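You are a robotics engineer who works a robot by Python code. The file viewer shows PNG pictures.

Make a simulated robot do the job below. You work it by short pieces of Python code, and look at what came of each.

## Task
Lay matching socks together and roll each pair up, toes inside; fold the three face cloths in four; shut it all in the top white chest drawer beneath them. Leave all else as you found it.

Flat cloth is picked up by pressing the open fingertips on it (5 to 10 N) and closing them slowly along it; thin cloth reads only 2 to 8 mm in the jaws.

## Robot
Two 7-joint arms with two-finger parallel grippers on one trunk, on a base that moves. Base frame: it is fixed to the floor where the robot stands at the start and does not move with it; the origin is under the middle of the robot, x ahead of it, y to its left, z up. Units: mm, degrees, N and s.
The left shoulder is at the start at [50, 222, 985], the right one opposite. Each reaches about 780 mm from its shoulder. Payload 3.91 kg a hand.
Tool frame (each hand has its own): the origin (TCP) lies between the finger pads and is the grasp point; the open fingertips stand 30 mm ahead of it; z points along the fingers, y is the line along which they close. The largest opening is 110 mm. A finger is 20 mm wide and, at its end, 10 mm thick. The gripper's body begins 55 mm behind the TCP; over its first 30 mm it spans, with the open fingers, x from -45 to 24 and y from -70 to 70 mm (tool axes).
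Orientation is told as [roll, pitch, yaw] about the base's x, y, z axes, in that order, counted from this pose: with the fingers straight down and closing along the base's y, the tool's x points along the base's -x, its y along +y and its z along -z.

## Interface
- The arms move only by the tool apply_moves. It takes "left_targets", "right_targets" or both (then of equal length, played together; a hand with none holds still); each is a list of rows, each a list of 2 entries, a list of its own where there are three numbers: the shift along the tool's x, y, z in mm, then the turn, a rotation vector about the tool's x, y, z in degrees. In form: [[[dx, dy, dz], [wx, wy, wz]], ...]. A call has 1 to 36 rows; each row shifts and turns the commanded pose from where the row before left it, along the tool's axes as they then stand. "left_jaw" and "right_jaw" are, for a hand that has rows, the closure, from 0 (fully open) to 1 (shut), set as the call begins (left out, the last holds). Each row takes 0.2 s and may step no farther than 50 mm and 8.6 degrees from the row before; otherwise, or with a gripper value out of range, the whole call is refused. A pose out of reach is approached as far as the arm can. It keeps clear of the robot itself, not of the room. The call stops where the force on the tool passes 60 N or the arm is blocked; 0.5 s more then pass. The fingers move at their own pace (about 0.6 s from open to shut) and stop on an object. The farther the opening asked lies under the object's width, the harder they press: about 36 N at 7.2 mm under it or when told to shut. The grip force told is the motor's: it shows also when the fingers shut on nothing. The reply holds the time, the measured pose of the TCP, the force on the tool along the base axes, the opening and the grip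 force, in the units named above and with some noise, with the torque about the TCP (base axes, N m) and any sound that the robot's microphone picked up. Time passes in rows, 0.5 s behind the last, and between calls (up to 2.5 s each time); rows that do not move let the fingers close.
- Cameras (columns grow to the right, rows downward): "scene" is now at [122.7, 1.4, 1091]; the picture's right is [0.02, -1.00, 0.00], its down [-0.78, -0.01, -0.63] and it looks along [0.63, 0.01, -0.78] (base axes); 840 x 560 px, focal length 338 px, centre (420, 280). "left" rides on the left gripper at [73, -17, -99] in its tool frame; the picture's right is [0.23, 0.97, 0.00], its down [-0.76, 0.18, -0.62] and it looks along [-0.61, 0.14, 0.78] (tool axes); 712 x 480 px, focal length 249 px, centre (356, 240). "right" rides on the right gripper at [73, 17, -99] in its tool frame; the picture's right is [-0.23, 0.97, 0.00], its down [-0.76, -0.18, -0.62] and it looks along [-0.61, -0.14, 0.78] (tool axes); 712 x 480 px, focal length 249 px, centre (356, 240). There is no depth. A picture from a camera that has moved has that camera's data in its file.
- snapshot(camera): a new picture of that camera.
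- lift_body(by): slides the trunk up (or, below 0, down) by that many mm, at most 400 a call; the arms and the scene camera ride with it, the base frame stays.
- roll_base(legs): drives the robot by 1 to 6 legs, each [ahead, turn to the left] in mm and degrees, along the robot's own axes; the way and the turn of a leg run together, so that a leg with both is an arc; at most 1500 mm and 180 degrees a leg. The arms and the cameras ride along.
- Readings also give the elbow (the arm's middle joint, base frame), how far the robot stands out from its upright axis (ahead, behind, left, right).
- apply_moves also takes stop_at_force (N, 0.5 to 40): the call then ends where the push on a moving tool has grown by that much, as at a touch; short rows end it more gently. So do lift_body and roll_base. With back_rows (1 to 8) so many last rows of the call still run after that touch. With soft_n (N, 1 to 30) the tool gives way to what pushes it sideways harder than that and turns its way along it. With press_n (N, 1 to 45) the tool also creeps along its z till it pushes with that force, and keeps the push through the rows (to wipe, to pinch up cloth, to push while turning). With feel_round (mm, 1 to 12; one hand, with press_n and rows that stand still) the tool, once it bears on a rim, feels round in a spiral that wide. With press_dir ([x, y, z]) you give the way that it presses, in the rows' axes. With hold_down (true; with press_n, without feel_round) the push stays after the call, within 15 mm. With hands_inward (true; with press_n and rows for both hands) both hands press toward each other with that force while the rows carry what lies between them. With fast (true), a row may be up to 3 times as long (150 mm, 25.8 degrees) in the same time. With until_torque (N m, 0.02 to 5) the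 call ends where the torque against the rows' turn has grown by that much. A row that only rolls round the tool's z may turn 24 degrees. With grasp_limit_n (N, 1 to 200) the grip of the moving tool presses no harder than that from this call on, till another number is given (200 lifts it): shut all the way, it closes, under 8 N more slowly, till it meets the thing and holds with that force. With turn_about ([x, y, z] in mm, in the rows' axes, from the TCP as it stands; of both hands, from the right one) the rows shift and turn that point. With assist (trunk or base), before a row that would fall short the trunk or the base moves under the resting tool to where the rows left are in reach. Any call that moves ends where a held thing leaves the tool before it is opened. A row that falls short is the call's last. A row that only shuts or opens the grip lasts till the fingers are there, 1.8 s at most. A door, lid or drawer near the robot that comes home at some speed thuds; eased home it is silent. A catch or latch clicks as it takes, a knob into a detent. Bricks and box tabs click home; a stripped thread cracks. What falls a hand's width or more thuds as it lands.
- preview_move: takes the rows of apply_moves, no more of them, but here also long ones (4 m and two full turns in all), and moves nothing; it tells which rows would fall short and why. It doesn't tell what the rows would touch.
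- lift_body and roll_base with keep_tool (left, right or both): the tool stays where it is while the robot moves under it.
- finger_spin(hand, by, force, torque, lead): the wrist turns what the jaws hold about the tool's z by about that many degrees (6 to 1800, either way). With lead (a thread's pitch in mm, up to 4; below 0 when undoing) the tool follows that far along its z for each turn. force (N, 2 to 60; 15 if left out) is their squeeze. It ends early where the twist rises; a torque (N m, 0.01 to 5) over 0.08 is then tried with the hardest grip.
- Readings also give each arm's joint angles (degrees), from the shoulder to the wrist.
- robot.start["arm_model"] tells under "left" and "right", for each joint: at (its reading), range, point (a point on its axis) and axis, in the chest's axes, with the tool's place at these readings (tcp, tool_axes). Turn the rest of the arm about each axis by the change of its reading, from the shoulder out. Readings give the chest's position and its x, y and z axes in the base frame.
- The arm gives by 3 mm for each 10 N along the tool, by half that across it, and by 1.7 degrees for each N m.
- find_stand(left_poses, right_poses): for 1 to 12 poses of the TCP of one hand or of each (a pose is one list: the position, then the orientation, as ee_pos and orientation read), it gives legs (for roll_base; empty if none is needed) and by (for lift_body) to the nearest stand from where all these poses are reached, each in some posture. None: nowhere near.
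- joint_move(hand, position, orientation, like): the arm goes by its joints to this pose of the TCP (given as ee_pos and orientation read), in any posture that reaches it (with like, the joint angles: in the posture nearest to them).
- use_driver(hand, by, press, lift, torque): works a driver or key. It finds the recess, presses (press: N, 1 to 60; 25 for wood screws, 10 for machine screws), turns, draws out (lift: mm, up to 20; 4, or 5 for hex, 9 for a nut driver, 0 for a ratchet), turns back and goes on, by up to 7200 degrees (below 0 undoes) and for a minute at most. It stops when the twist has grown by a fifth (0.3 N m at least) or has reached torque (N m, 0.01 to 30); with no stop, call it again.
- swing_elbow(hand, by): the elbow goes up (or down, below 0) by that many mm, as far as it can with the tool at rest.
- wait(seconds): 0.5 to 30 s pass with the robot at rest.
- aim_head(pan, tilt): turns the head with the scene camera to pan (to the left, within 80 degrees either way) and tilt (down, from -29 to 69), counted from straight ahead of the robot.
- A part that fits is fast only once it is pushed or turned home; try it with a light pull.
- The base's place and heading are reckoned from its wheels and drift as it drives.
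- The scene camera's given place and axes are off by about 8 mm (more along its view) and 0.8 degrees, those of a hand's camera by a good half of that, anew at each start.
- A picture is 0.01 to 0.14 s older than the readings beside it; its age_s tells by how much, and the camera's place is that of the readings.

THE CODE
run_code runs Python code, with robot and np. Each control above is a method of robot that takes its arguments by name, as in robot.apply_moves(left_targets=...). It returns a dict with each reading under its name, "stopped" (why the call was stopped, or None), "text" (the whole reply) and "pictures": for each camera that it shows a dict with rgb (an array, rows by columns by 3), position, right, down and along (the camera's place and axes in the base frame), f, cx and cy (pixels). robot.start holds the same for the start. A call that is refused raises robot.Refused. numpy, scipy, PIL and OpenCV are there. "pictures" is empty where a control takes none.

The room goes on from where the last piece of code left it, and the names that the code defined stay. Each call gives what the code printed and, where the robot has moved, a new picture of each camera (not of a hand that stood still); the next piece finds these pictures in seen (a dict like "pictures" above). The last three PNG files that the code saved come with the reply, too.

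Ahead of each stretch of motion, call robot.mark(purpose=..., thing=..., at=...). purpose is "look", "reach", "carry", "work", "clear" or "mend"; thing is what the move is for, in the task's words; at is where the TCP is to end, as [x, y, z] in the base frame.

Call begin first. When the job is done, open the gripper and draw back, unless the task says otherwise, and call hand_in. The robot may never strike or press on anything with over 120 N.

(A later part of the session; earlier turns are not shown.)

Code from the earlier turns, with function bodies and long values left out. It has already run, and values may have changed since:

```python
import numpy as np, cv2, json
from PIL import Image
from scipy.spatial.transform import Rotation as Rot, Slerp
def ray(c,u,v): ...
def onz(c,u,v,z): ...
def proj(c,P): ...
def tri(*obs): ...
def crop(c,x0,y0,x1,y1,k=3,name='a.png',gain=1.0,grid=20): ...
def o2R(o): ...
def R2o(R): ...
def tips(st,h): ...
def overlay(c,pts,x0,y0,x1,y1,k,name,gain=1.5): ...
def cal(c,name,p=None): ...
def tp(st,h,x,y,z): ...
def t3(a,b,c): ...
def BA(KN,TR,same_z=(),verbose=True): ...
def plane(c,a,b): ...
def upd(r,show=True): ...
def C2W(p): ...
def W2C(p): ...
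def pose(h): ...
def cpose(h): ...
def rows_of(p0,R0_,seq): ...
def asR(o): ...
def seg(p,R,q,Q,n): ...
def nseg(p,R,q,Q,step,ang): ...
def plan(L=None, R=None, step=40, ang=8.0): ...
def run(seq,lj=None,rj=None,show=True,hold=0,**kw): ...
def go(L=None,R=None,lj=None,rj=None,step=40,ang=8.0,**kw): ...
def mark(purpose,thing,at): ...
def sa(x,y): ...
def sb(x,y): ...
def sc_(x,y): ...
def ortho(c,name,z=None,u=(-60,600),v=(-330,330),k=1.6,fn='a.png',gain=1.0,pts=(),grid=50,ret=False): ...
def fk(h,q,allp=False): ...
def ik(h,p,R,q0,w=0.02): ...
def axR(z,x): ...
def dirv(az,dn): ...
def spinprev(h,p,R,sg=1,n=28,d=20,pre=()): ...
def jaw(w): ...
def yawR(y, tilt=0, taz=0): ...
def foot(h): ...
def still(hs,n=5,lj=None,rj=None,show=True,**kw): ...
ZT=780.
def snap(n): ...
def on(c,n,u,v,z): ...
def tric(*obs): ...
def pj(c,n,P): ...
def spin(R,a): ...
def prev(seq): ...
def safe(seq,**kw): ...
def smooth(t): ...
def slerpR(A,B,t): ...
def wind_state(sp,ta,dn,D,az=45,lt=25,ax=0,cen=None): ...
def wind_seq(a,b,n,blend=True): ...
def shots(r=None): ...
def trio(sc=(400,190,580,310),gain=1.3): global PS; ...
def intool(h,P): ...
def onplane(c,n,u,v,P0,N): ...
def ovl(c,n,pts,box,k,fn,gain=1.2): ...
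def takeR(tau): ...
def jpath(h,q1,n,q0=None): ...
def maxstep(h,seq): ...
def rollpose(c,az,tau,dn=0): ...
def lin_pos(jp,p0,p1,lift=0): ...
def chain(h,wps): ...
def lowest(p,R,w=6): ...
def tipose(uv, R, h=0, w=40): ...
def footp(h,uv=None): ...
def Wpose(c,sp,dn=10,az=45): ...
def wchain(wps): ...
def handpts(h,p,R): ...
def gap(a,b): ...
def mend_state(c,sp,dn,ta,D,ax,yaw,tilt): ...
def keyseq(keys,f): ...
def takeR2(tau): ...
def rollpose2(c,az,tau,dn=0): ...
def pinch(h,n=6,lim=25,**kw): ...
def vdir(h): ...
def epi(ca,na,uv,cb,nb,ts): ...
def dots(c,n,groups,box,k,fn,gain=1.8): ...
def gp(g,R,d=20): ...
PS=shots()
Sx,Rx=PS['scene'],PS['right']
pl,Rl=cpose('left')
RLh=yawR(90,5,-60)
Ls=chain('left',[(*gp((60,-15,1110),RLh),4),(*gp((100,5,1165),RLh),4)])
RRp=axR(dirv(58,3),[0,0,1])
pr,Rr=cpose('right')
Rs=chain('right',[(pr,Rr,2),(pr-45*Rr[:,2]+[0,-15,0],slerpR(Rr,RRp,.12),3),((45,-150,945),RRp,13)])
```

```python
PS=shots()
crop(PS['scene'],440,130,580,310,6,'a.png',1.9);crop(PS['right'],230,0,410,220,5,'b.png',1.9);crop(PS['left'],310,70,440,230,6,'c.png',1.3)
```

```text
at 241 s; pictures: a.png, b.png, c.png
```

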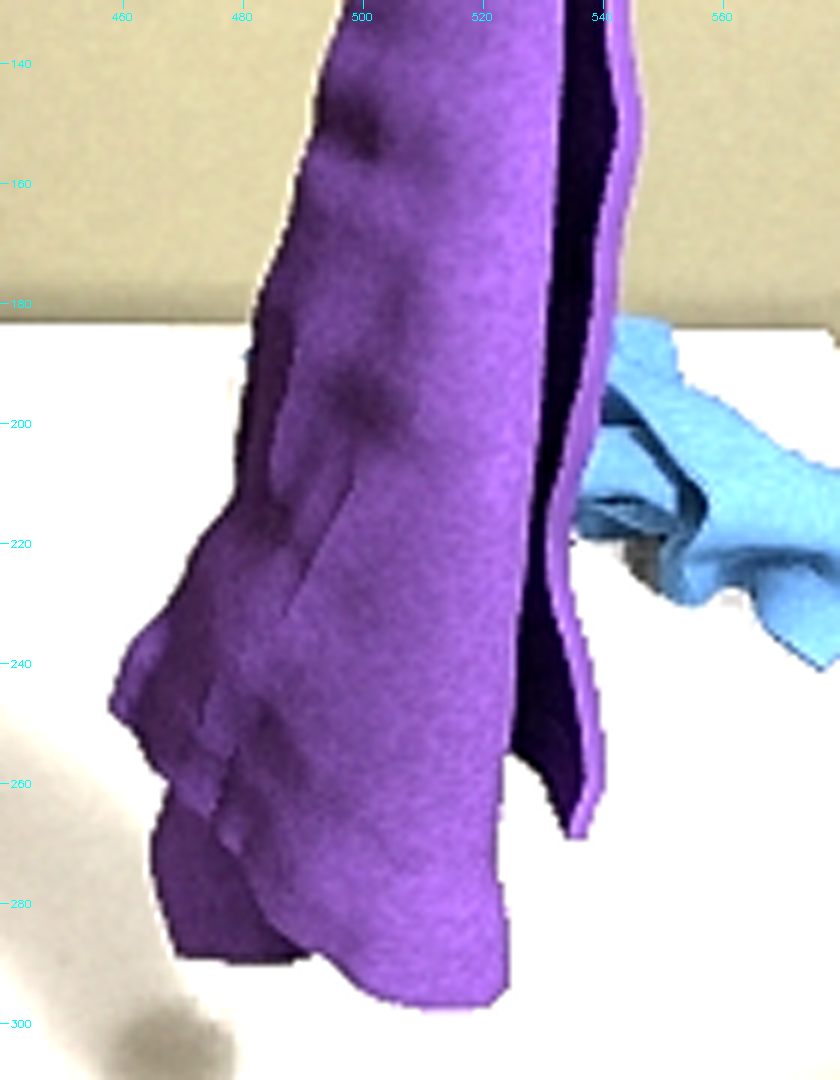

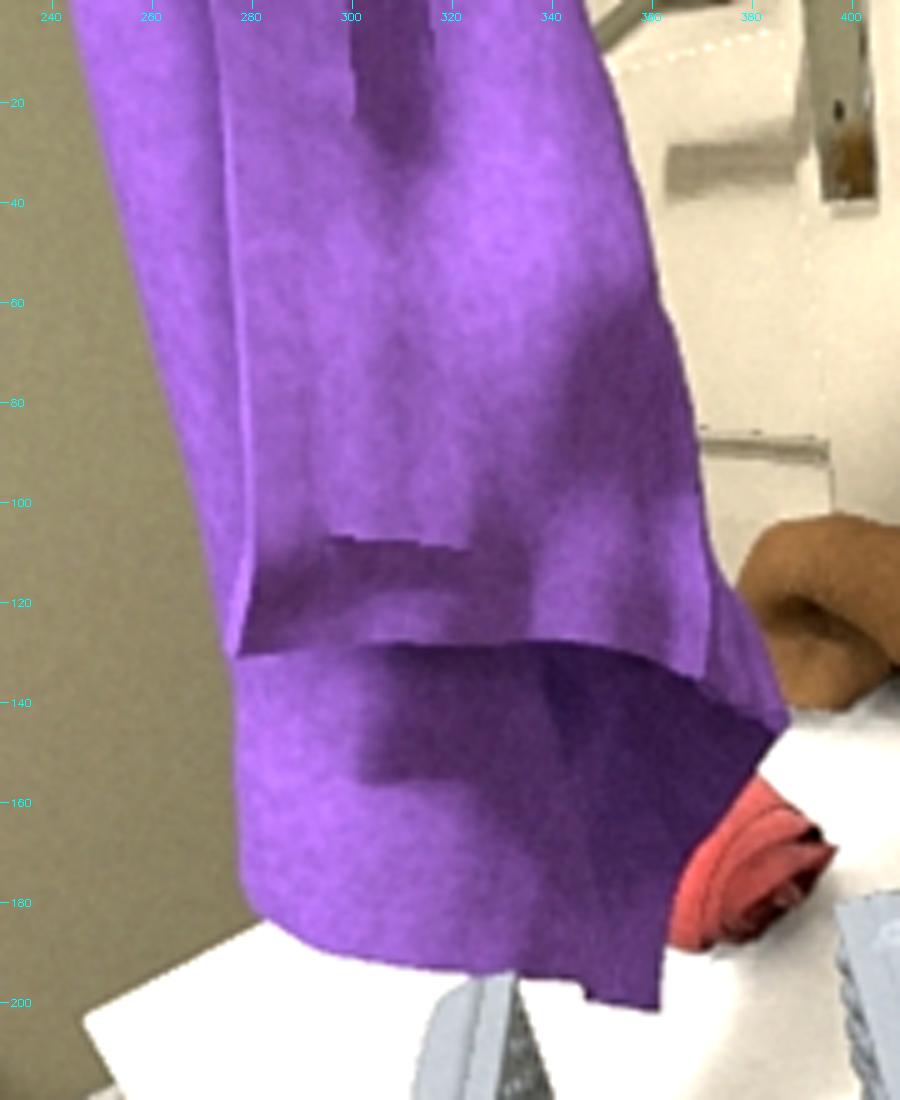

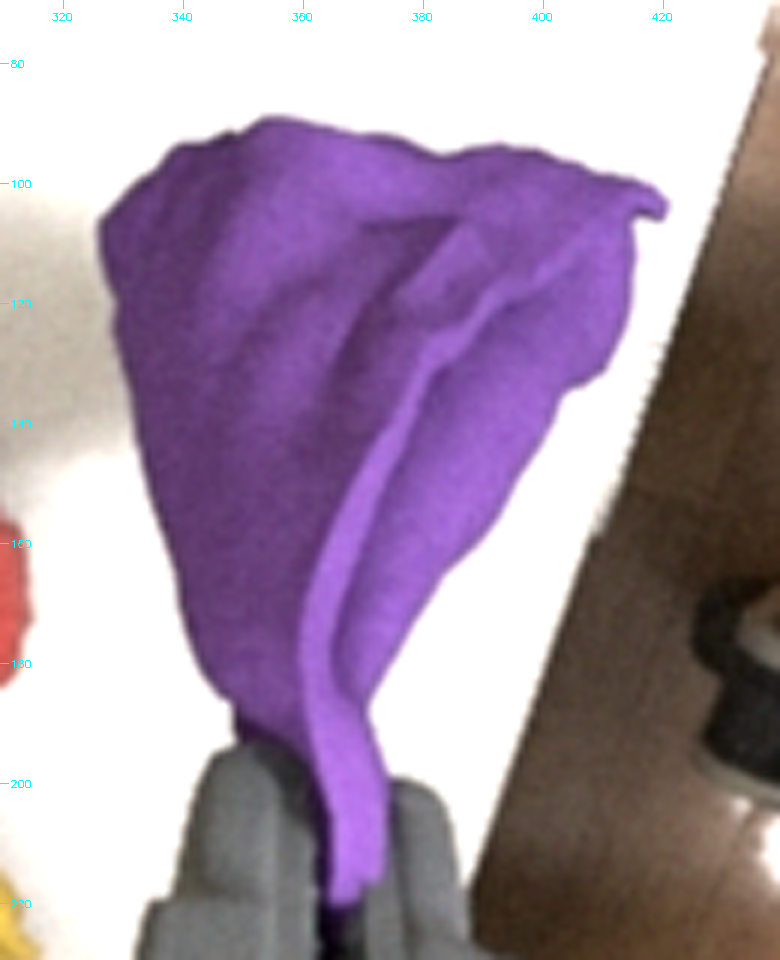

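```python
Sx,Rx,Lx=PS['scene'],PS['right'],PS['left']
print(tric((Sx,'scene',535.5,269.5),(Rx,'right',277,131),(Lx,'left',420,105)))
for a,b in[((370,135),(326,108)),((300,128.5),(396,94)),((335,127),(355,89))]:print(tric((Rx,'right',*a),(Lx,'left',*b)))
print(tric((Sx,'scene',458,248),(Rx,'right',388,145)))
print(tric((Sx,'scene',469,289),(Rx,'right',362,202)))
```

```text
(array([ 45.9, -49.1, 969.8]), [1.3, 1.8, 1.1])
(array([147.5, -12.2, 919.6]), [8.6, 8.6])
(array([ 67.7, -51.1, 963.7]), [8.2, 8.2])
(array([107.3, -40.9, 950.5]), [15.9, 15.9])
(array([182.3,  29.7, 876.7]), [5.5, 5.5])
(array([120.9,  12.3, 835.8]), [0.7, 0.7])
at 241 s; pictures: none, as the robot has not moved
```

```python
RLh=yawR(138,5,-60);RRp=axR(dirv(54,8),[0,0,1])
r=safe(plan(L=[gp((100,5,1165),RLh)],R=[(np.array([105,-71,982.])-75*RRp[:,2],RRp)],ang=5),hold=3)
```

```text
t 243.8 stopped None
  left c [  99.2    7.  1185.7] o [  1.5   4.9 138.3] F [0.8, 0.0, -0.8] open 2.9 gf 22.7 q [112, -2, -82, 62, -74, 101, 27]
  right c [  60.6 -130.8  993.1] o [   2.2   82.2 -123.5] F [-0.7, -0.3, 1.2] open 33.6 gf 0.1 q [19, 82, -47, 120, 13, 20, -129]
   left_mean force: [0.81, -0.25, -0.68] | right_mean force: [-0.33, -0.54, 0.97] | left joints allow a turn about the tool's z of: [200.0, -150.0] | right joints allow a turn about the tool's z of: [320.0, -110.0]
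at 244 s; pictures: scene, right, left
```

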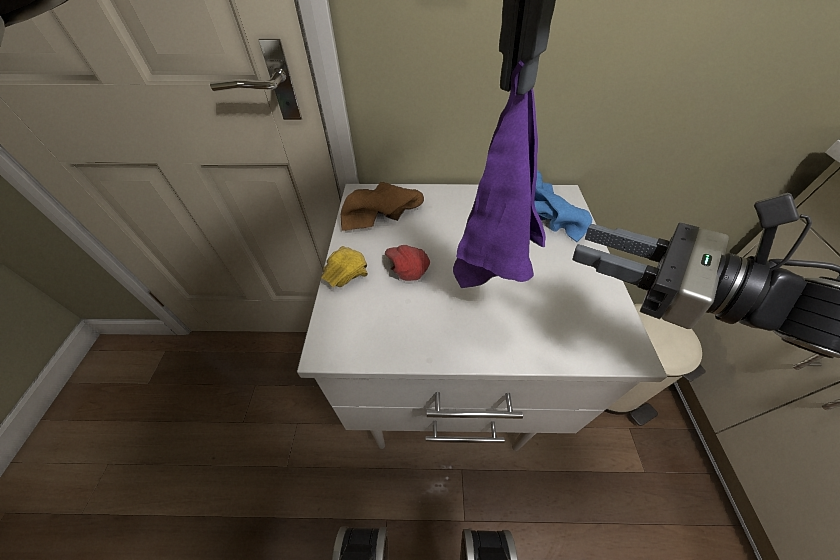

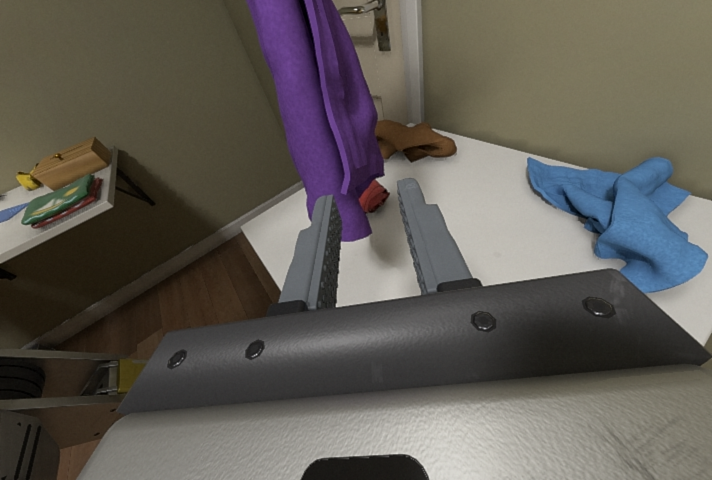

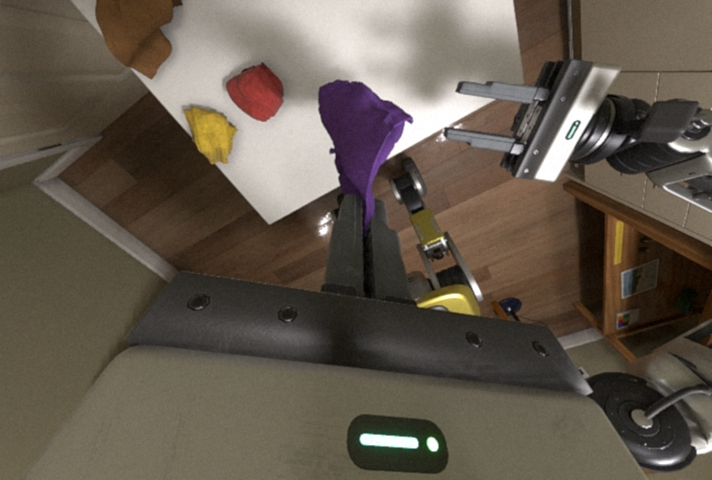

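```python
PS=shots()
crop(PS['scene'],490,170,610,300,6,'a.png',1.9);crop(PS['right'],280,90,430,250,6,'b.png',1.9);crop(PS['left'],310,70,470,200,6,'c.png',1.6)
```

```text
at 246 s; pictures: a.png, b.png, c.png
```

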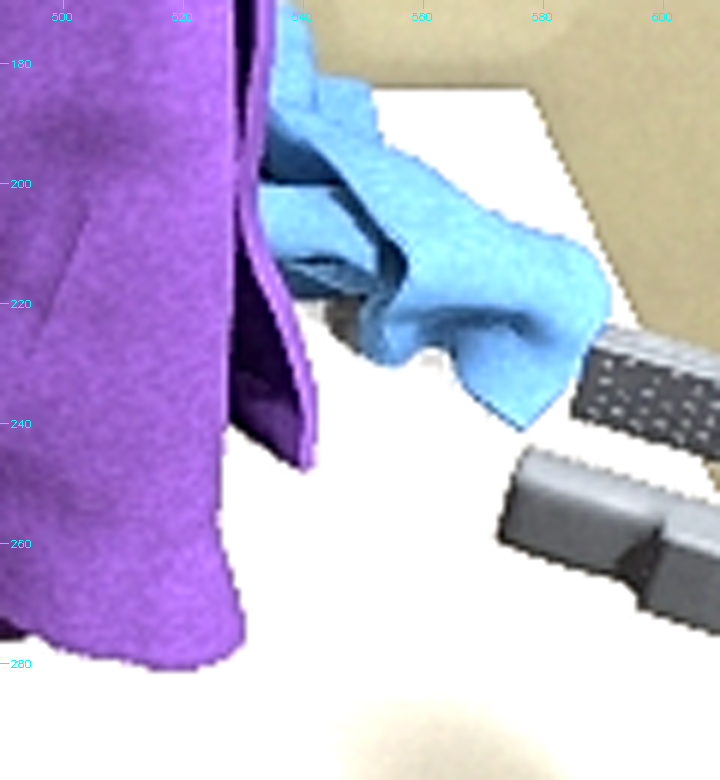

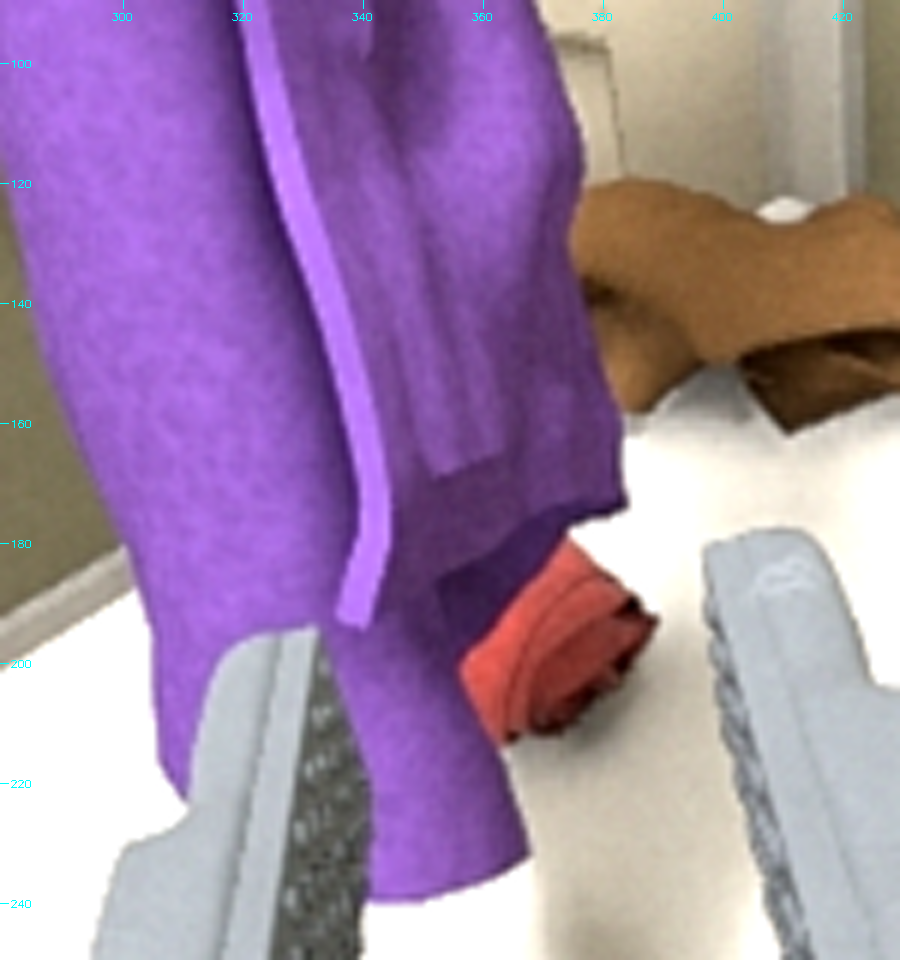

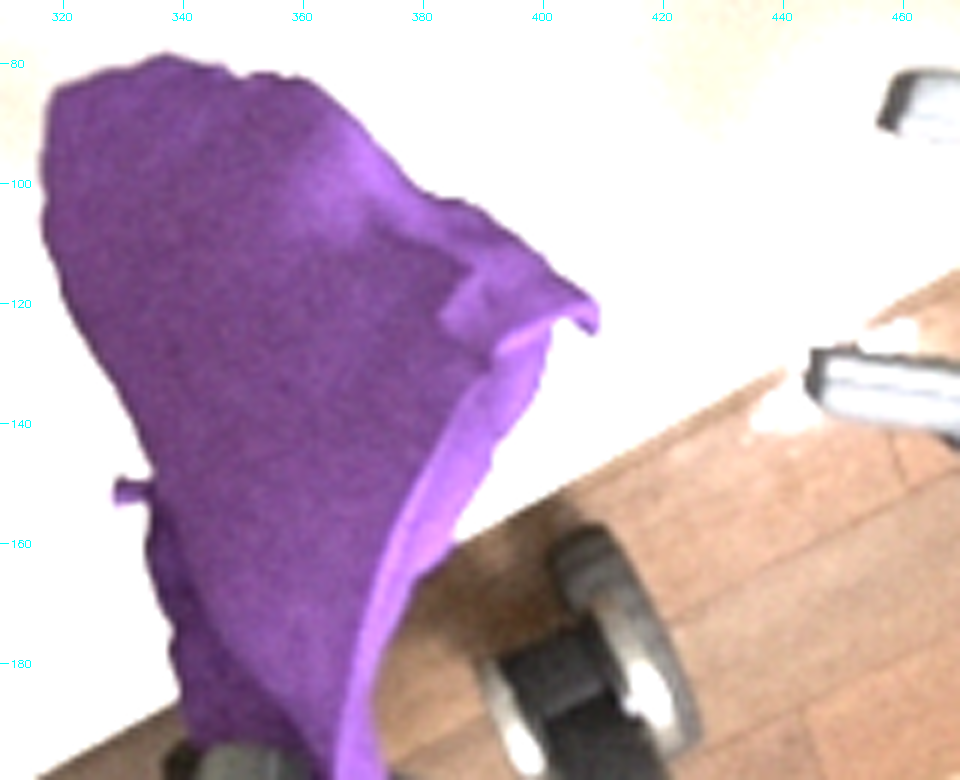

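```python
Sx,Rx,Lx=PS['scene'],PS['right'],PS['left']
c,e=tric((Sx,'scene',540.5,248),(Rx,'right',338,194),(Lx,'left',408,125));print(c,e)
print('lobe',tric((Sx,'scene',530,277),(Rx,'right',307,217)),'flap',tric((Sx,'scene',530,241),(Rx,'right',352,185)))
RRp=axR(dirv(46,8),[0,0,1]);tgt=c+14*RRp[:,0]-4*RRp[:,2]+2*RRp[:,1]*0
r=safe(plan(R=[(tgt-42*RRp[:,2],RRp,25),(tgt,RRp,14)]),rj=jaw(26),hold=1,show=False)
r=still(['right'],2,rj=1,grasp_limit_n=25)
```

```text
[ 81.9 -61.8 970.8] [0.7, 2.3, 1.9]
lobe (array([ 52.7, -46. , 954.6]), [3.6, 3.6]) flap (array([ 98.2, -52.8, 965.9]), [1.7, 1.7])
t 248.9 stopped None
  left c [  99.2    6.9 1185.7] o [  1.5   4.9 138.2] F [0.8, 0.2, -0.5] open 2.9 gf 22.0 q [112, -2, -82, 62, -74, 101, 27]
  right c [ 81.3 -62.3 985.1] o [  -0.6   81.9 -134.4] F [-1.2, 1.8, 2.6] open 4.3 gf 21.6 q [16, 64, -42, 125, 25, -6, -148]
   left_mean force: [0.79, 0.16, -0.55] | right_mean force: [-1.2, 1.44, 2.47] | right joints allow a turn about the tool's z of: [360.0, -120.0]
at 249 s; pictures: scene, right
```

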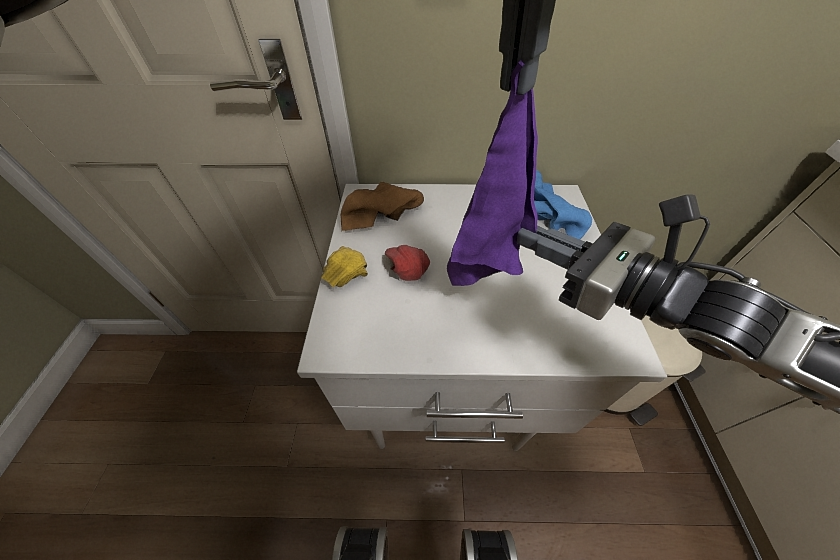

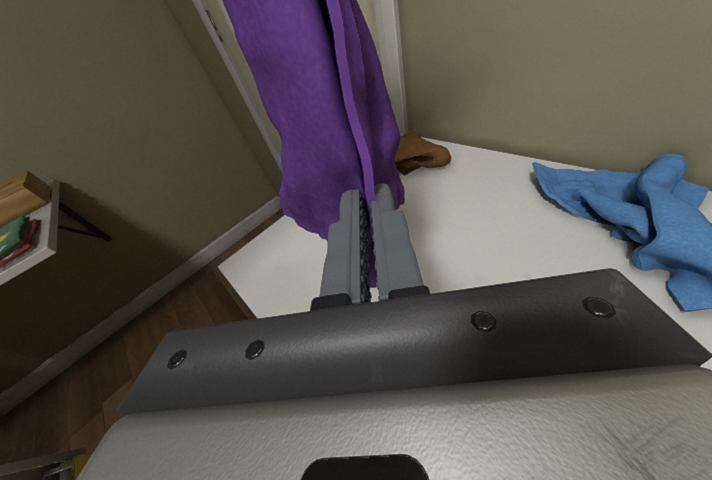

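```python
RLs=yawR(90,10,-90);RRs=yawR(-90,10,90)
Ls=chain('left',[(*gp((60,-15,1110),slerpR(cpose('left')[1],RLs,.5)),8),(*gp((10,-44,1035),RLs),8)])
Rs=chain('right',[(*gp((60,-165,1005),slerpR(cpose('right')[1],RRs,.5)),8),(*gp((10,-256,1035),RRs),8)])
print([round(float(np.linalg.norm(a[0]+20*a[1][:,2]-b[0]-20*b[1][:,2]))) for a,b in zip(Ls,Rs)],[round(float(gap(a,b))) for a,b in zip(Ls,Rs)],maxstep('left',Ls),maxstep('right',Rs))
mark('work','spread the purple face cloth',Rs[-1][0])
r=safe({'left':Ls,'right':Rs},hold=3)
```

```text
[186, 181, 178, 176, 176, 177, 179, 183, 182, 183, 185, 188, 192, 198, 204, 212] [119, 115, 114, 114, 117, 117, 118, 113, 100, 89, 79, 71, 65, 60, 57, 57] (np.float64(11.771265207910522), np.float64(3.0175652219760334)) (np.float64(15.44071531318677), np.float64(5.166110608097691))
t 255.5 stopped None
  left c [   9.5  -40.6 1054.5] o [ 0.  10.2 90. ] F [2.0, 0.4, 0.5] open 2.9 gf 23.0 q [97, 0, -84, 90, -83, 85, 1]
  right c [   8.9 -259.7 1055. ] o [ -0.    9.9 -90.6] F [0.0, 0.7, 0.9] open 2.9 gf 21.2 q [88, 80, -73, 114, -76, 98, -54]
   left_mean force: [1.98, 0.25, 0.54] | right_mean force: [0.18, 0.44, 0.87] | left joints allow a turn about the tool's z of: [170.0, -170.0] | right joints allow a turn about the tool's z of: [220.0, -110.0]
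at 256 s; pictures: scene, right, left
```

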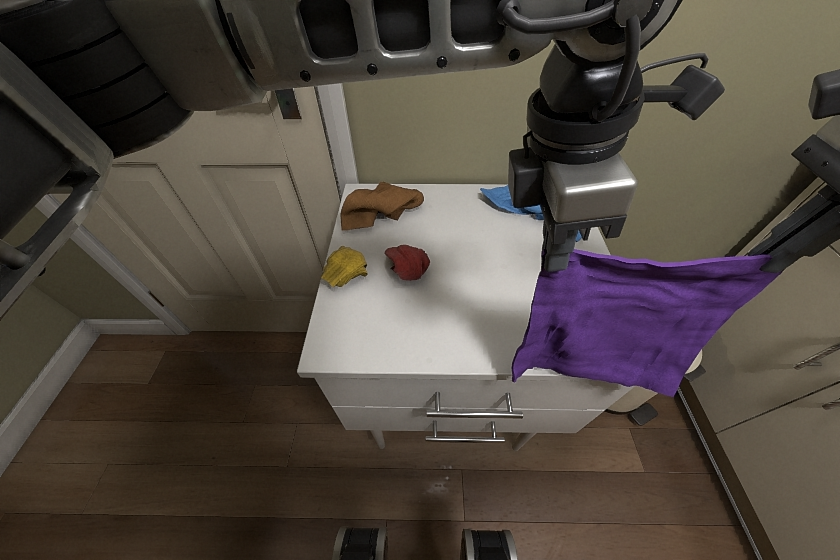

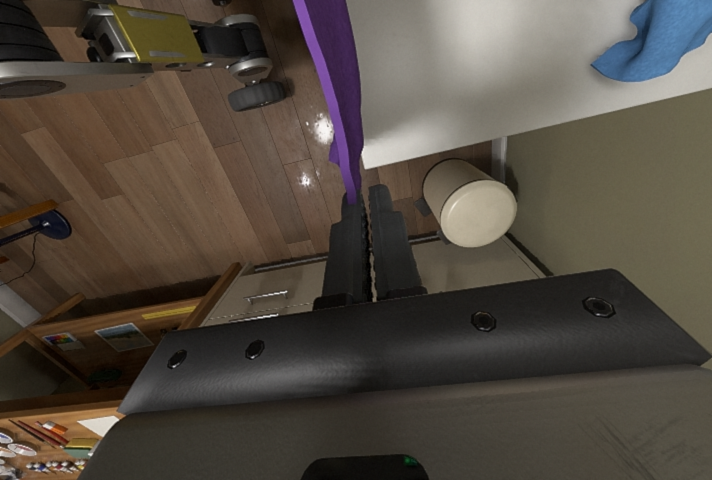

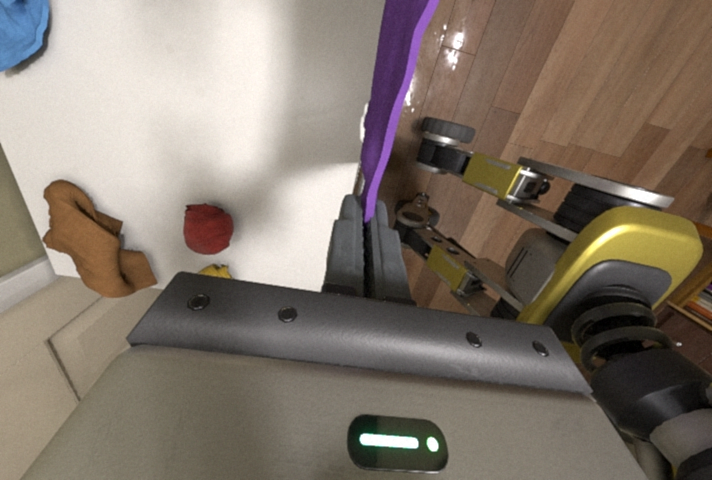

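```python
PS=shots();Sx=PS['scene']
crop(Sx,490,230,800,410,4,'a.png',1.8)
for u in(-15,0,10):print(u,[onplane(Sx,'scene',*uv,np.array([u,0,0.]),np.array([1,0,0.])) for uv in[(513,381),(676,396),(783,270),(541,275)]])
```

```text
-15 [array([-15. , -50.4, 781.1]), array([ -15. , -326.6,  728.6]), array([ -15. , -243.3, 1043.1]), array([ -15. ,  -25.3, 1033.3])]
0 [array([  0. , -60.1, 745.1]), array([   0. , -356.2,  688.9]), array([   0. , -266.9, 1026. ]), array([   0. ,  -33.2, 1015.4])]
10 [array([ 10. , -66.6, 721.1]), array([  10. , -376. ,  662.3]), array([  10. , -282.7, 1014.5]), array([  10. ,  -38.5, 1003.6])]
at 258 s; pictures: a.png
```

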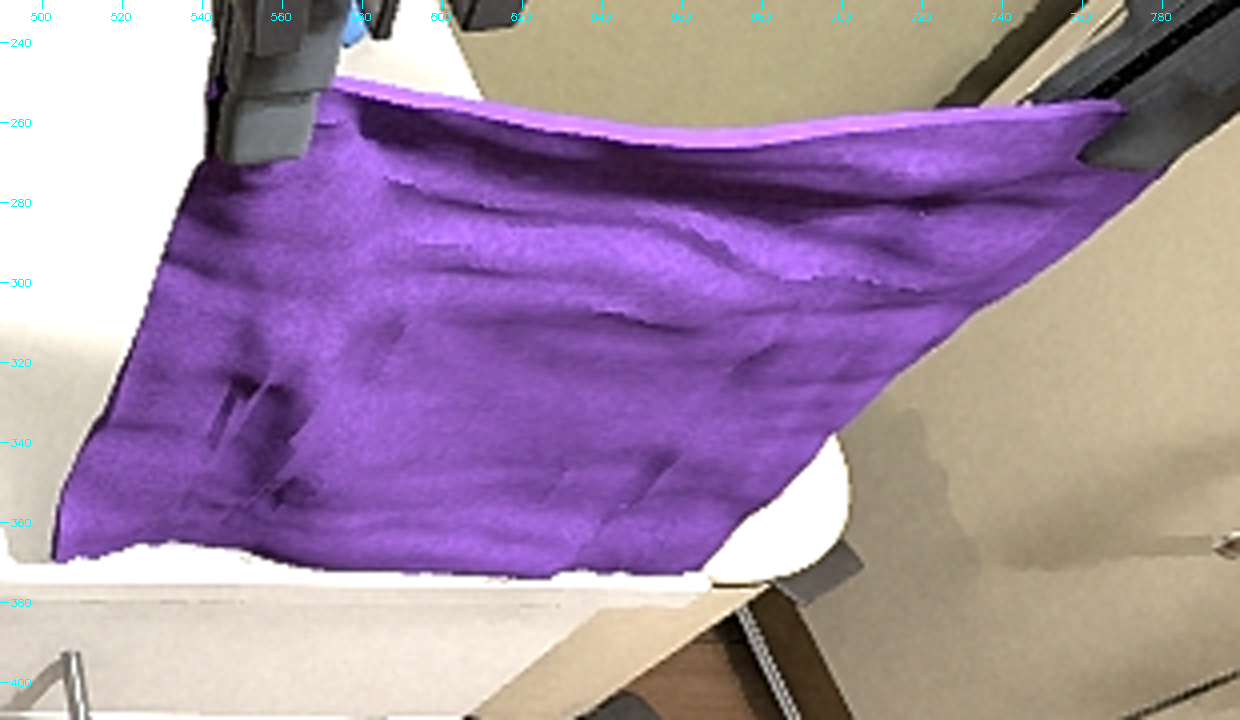

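```python
def pair(u,h,vc,sep,tf=0,ti=10):
    # both hands' fingertips at (u, h above the top), fingers leaning tf toward +u and ti inward
    out=[]
    for sg in(1,-1):
        R=Rot.from_euler('y',-tf,degrees=True).as_matrix()@yawR(90*sg,ti,-90*sg)
        out.append((np.array([u,vc+sg*sep/2,ZT+h])-30*R[:,2],R))
    return out
def pairseq(keys,vc,sep):
    Lw=[];Rw=[]
    for u,h,tf,ti,n in keys:
        l,r_=pair(u,h,vc,sep,tf,ti);Lw.append((*l,n));Rw.append((*r_,n))
    return {'left':chain('left',Lw),'right':chain('right',Rw)}
VC=-154;SEP=213
sq=pairseq([(-24,240,0,8,3),(-24,190,0,8,4),(40,150,0,8,5),(128,85,0,8,8)],VC,SEP)
print(min(gap(a,b) for a,b in zip(sq['left'],sq['right'])))
mark('work','first fold of the purple face cloth',sq['right'][-1][0])
r=safe(sq,hold=2)
PS=shots();ortho(PS['scene'],'scene',u=(-80,200),v=(-330,20),k=3,fn='a.png',gain=1.5,grid=25)
```

```text
52.92992060899263
t 262.5 stopped None
  left c [127.6 -43.4 894.8] o [ 0.   7.6 89.9] F [0.8, 0.0, 0.4] open 2.9 gf 22.6 q [82, -10, -96, 53, -90, 75, -27]
  right c [ 127.8 -263.3  895. ] o [ -0.2   8.1 -89.9] F [-0.3, 0.3, 1.0] open 2.9 gf 21.3 q [74, 59, -84, 83, -90, 79, -68]
   left_mean force: [0.73, -0.29, 0.43] | right_mean force: [0.14, 0.41, 0.66] | left joints allow a turn about the tool's z of: [140.0, -200.0] | right joints allow a turn about the tool's z of: [240.0, -100.0]
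at 263 s; pictures: scene, right, left, a.png
```

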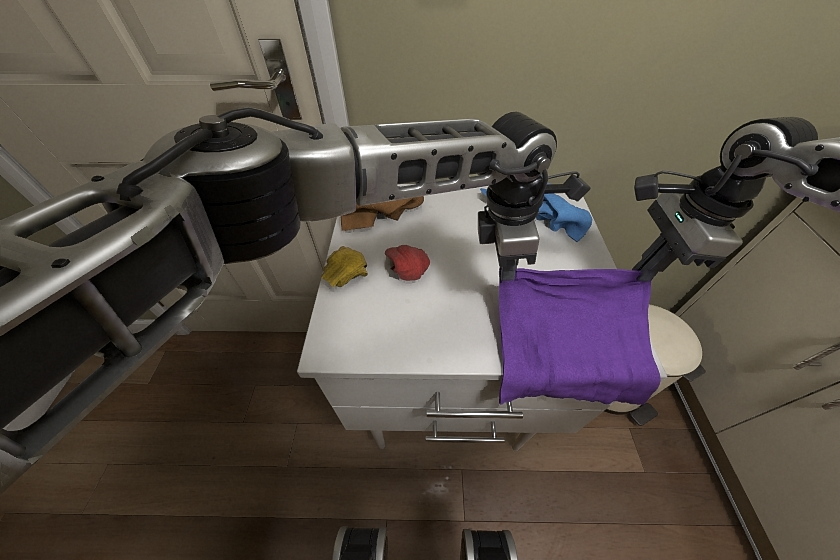

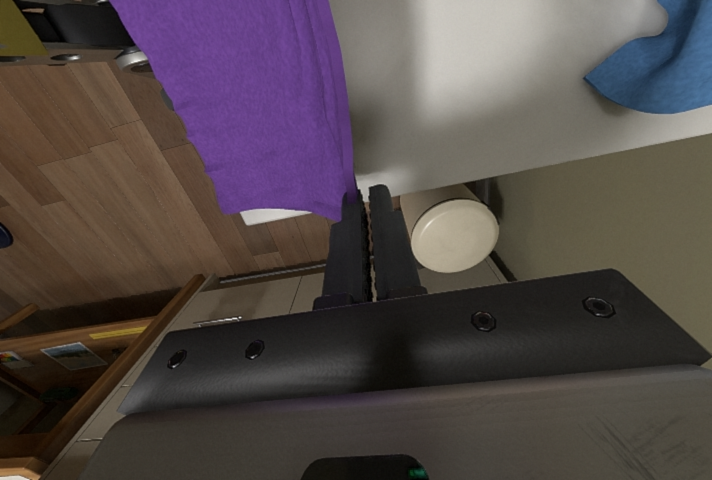

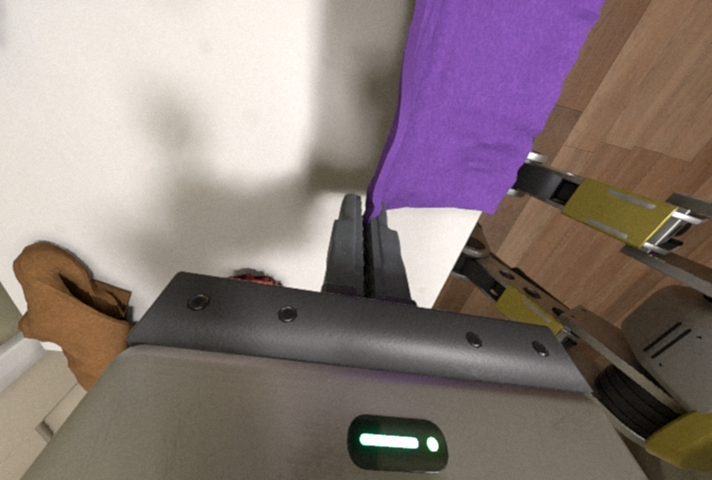

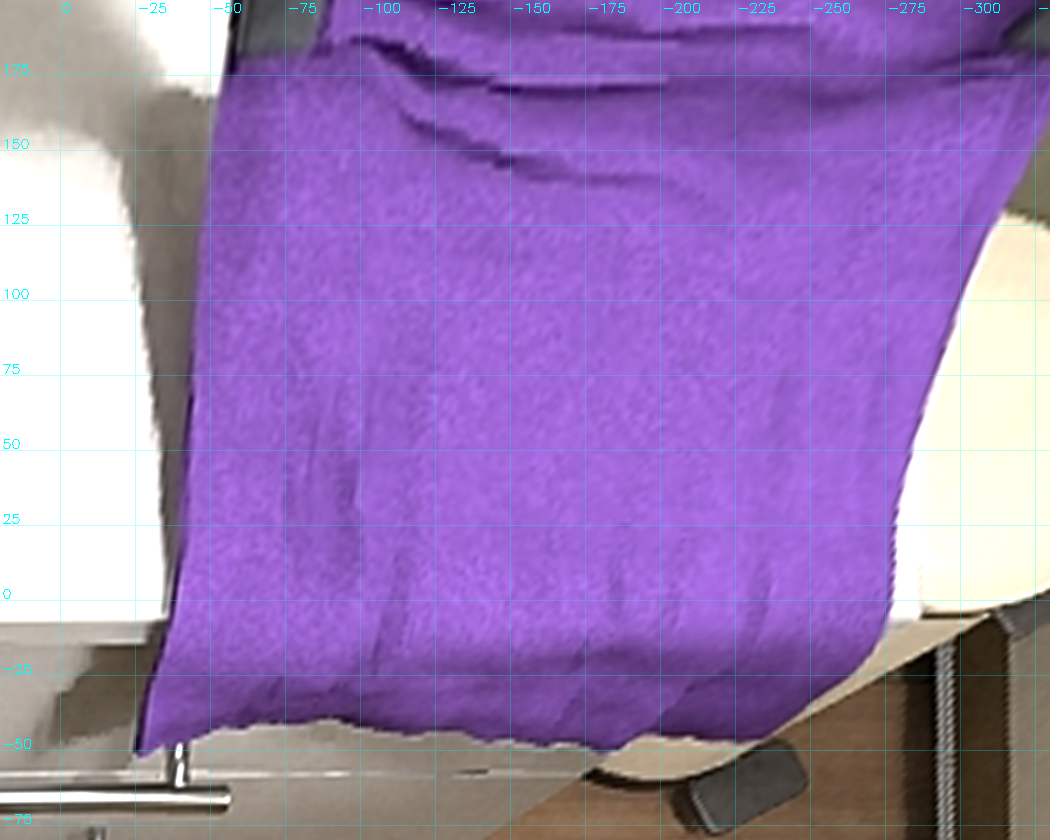

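```python
sq=pairseq([(186,52,10,10,6)],VC,SEP)
r=safe(sq,hold=2)
PS=shots();ortho(PS['scene'],'scene',u=(-80,200),v=(-330,20),k=3,fn='a.png',gain=1.5,grid=25)
```

```text
t 265.5 stopped None
  left c [180.9 -41.8 861.6] o [-10.1  10.   88.2] F [-0.3, -0.6, 0.3] open 2.9 gf 22.6 q [78, -13, -99, 42, -96, 64, -33]
  right c [ 180.5 -265.4  860.4] o [ 10.2  10.  -88. ] F [-0.6, 1.7, 1.0] open 2.9 gf 21.1 q [70, 54, -82, 73, -92, 65, -74]
   left_mean force: [-0.17, -0.72, 0.08] | right_mean force: [-0.03, 1.57, 0.62] | left joints allow a turn about the tool's z of: [130.0, -210.0] | right joints allow a turn about the tool's z of: [240.0, -90.0]
at 266 s; pictures: scene, right, left, a.png
```

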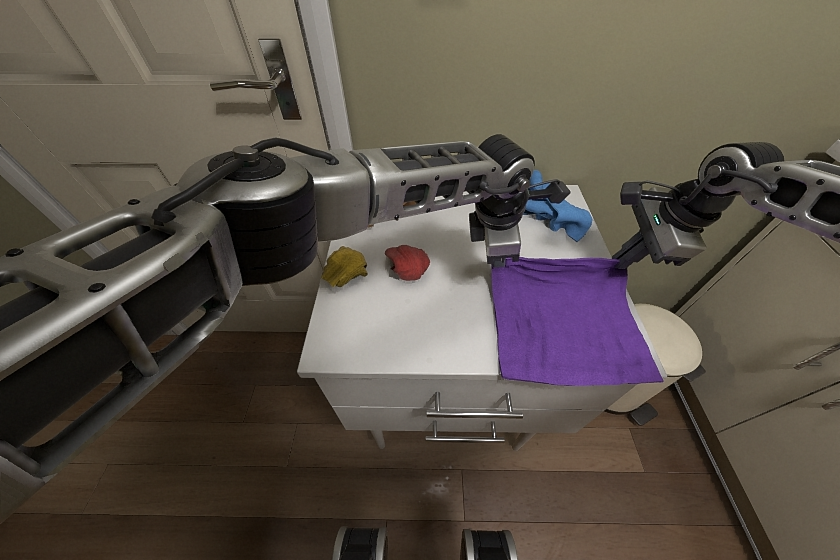

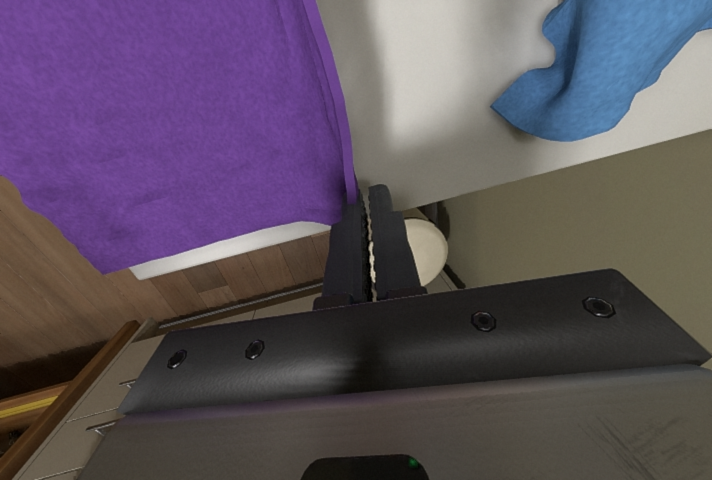

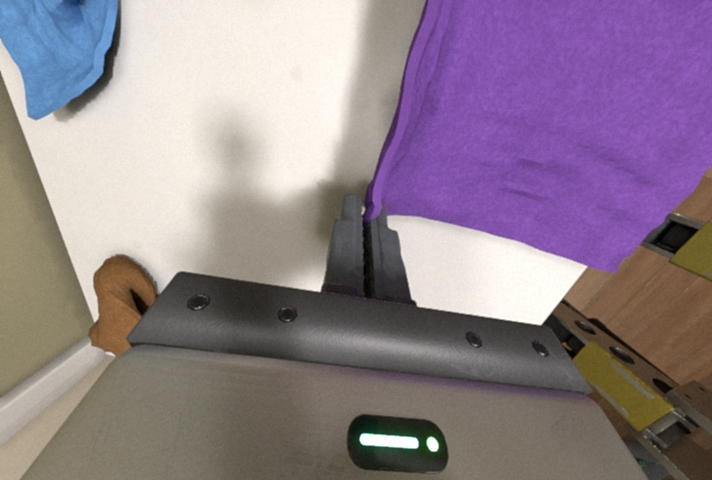

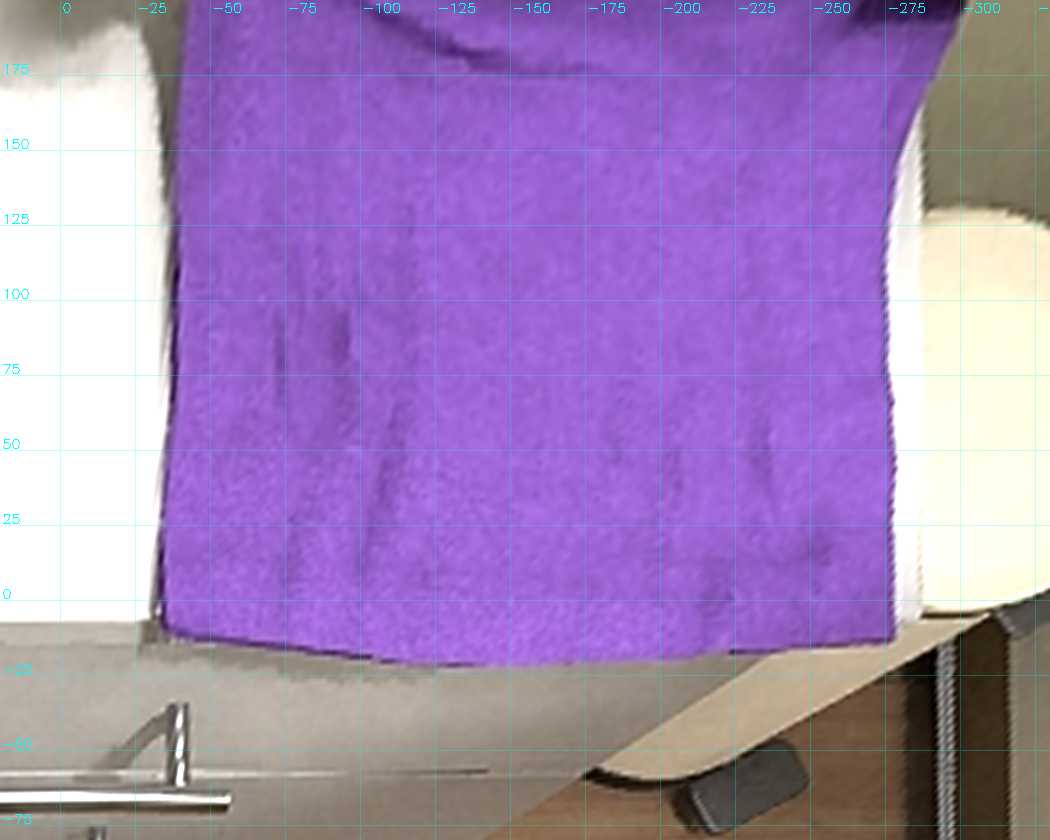

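```python
VC=-156;SEP=216
sq=pairseq([(150,88,10,8,3),(108,100,18,6,3),(60,60,35,5,5),(14,18,50,4,6)],VC,SEP)
print(min(gap(a,b) for a,b in zip(sq['left'],sq['right'])),[round(float(lowest(*x,4)-ZT),1) for x in sq['left'][-4:]])
r=safe(sq,hold=2)
PS=shots();ortho(PS['scene'],'scene',u=(-80,200),v=(-330,20),k=3,fn='a.png',gain=1.5,grid=25)
```

```text
39.5351006788448 [30.1, 22.8, 15.6, 8.4]
t 271.2 stopped None
  left c [ -8.8 -46.6 817.3] o [-49.8   2.7  87.1] F [1.3, -1.0, -0.1] open 2.9 gf 23.1 q [74, -20, -127, 92, -151, 89, 42]
  right c [  -8.4 -266.2  817. ] o [ 49.9   2.5 -86.8] F [0.2, 2.7, 1.7] open 2.9 gf 20.9 q [-36, 28, 16, 124, -146, 41, -89]
   left_mean force: [1.51, -0.97, -0.11] | right_mean force: [0.31, 2.98, 2.27] | left joints allow a turn about the tool's z of: [220.0, -140.0] | right joints allow a turn about the tool's z of: [90.0, -110.0]
at 271 s; pictures: scene, right, left, a.png
```

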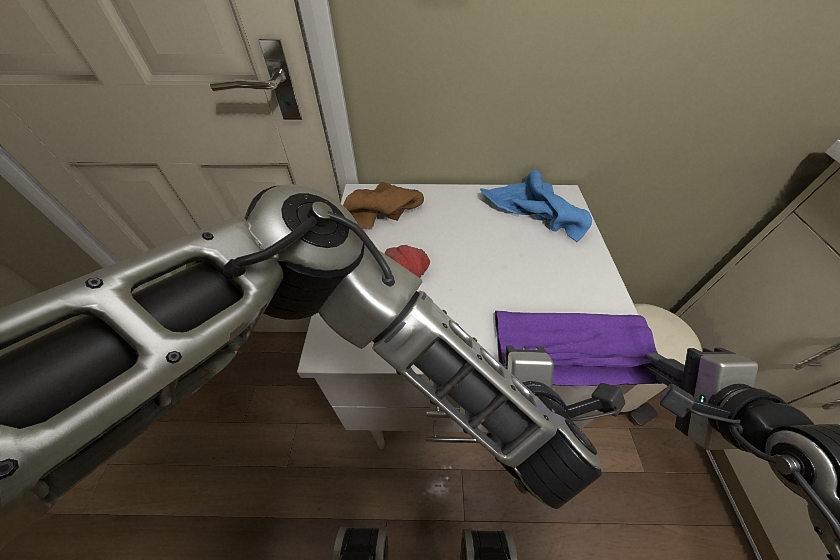

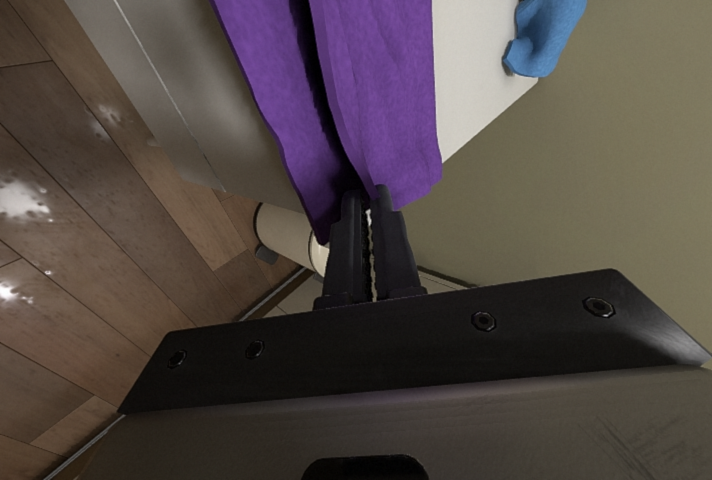

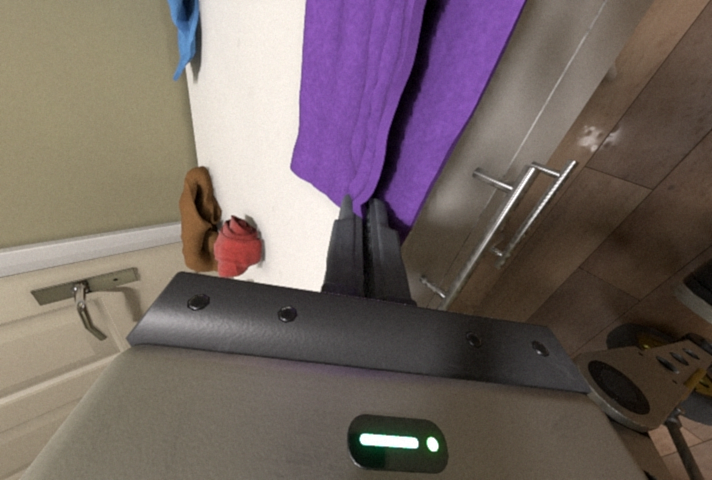

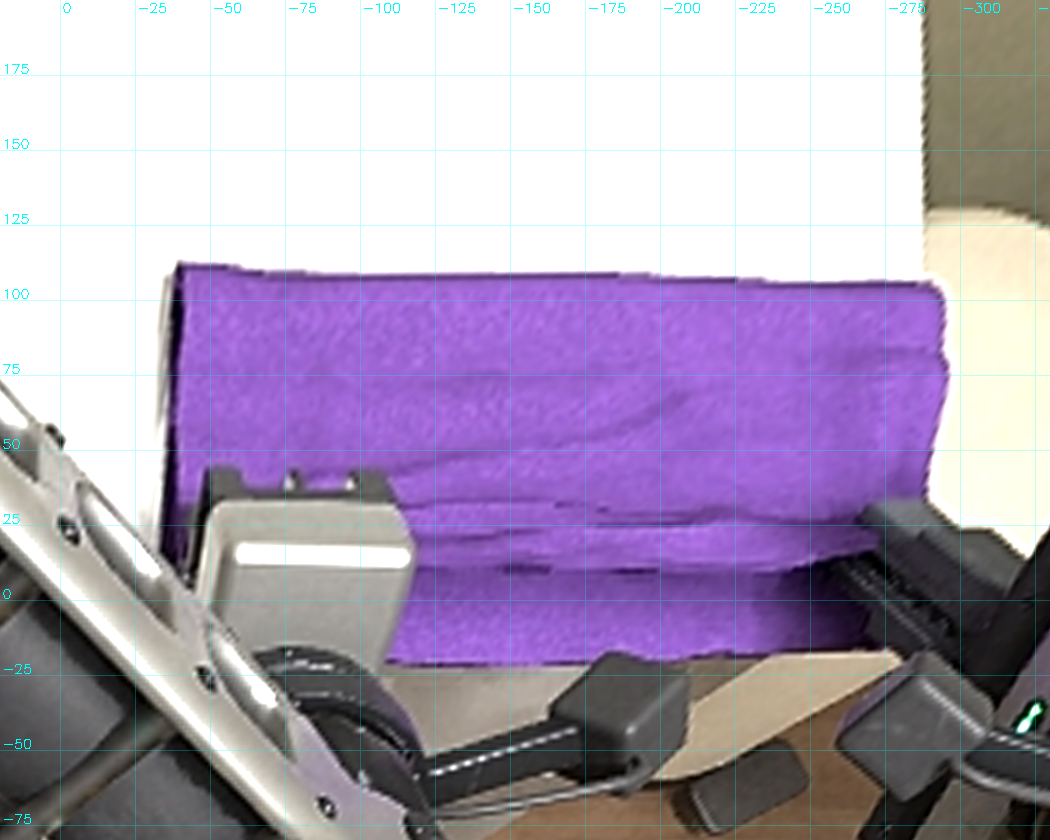

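```python
import inspect
PS=shots()
print(cpose('left'),cpose('right'))
```

```text
(array([ -8.8, -46.6, 817.3]), array([[-0.1, -0.6,  0.8],
       [-1. , -0. , -0.1],
       [ 0. , -0.8, -0.6]])) (array([  -8.4, -266.2,  817. ]), array([[-0.1,  0.6,  0.8],
       [ 1. ,  0. ,  0.1],
       [ 0. ,  0.8, -0.6]]))
at 271 s; pictures: none, as the robot has not moved
```

```python
Image.fromarray(PS['scene']['rgb']).save('a.png')
ortho(PS['scene'],'scene',u=(-80,260),v=(-330,30),k=3,fn='b.png',gain=1.4)
im=np.concatenate([PS['left']['rgb'],PS['right']['rgb']],1);Image.fromarray(im).save('c.png')
```

```text
at 271 s; pictures: a.png, b.png, c.png
```

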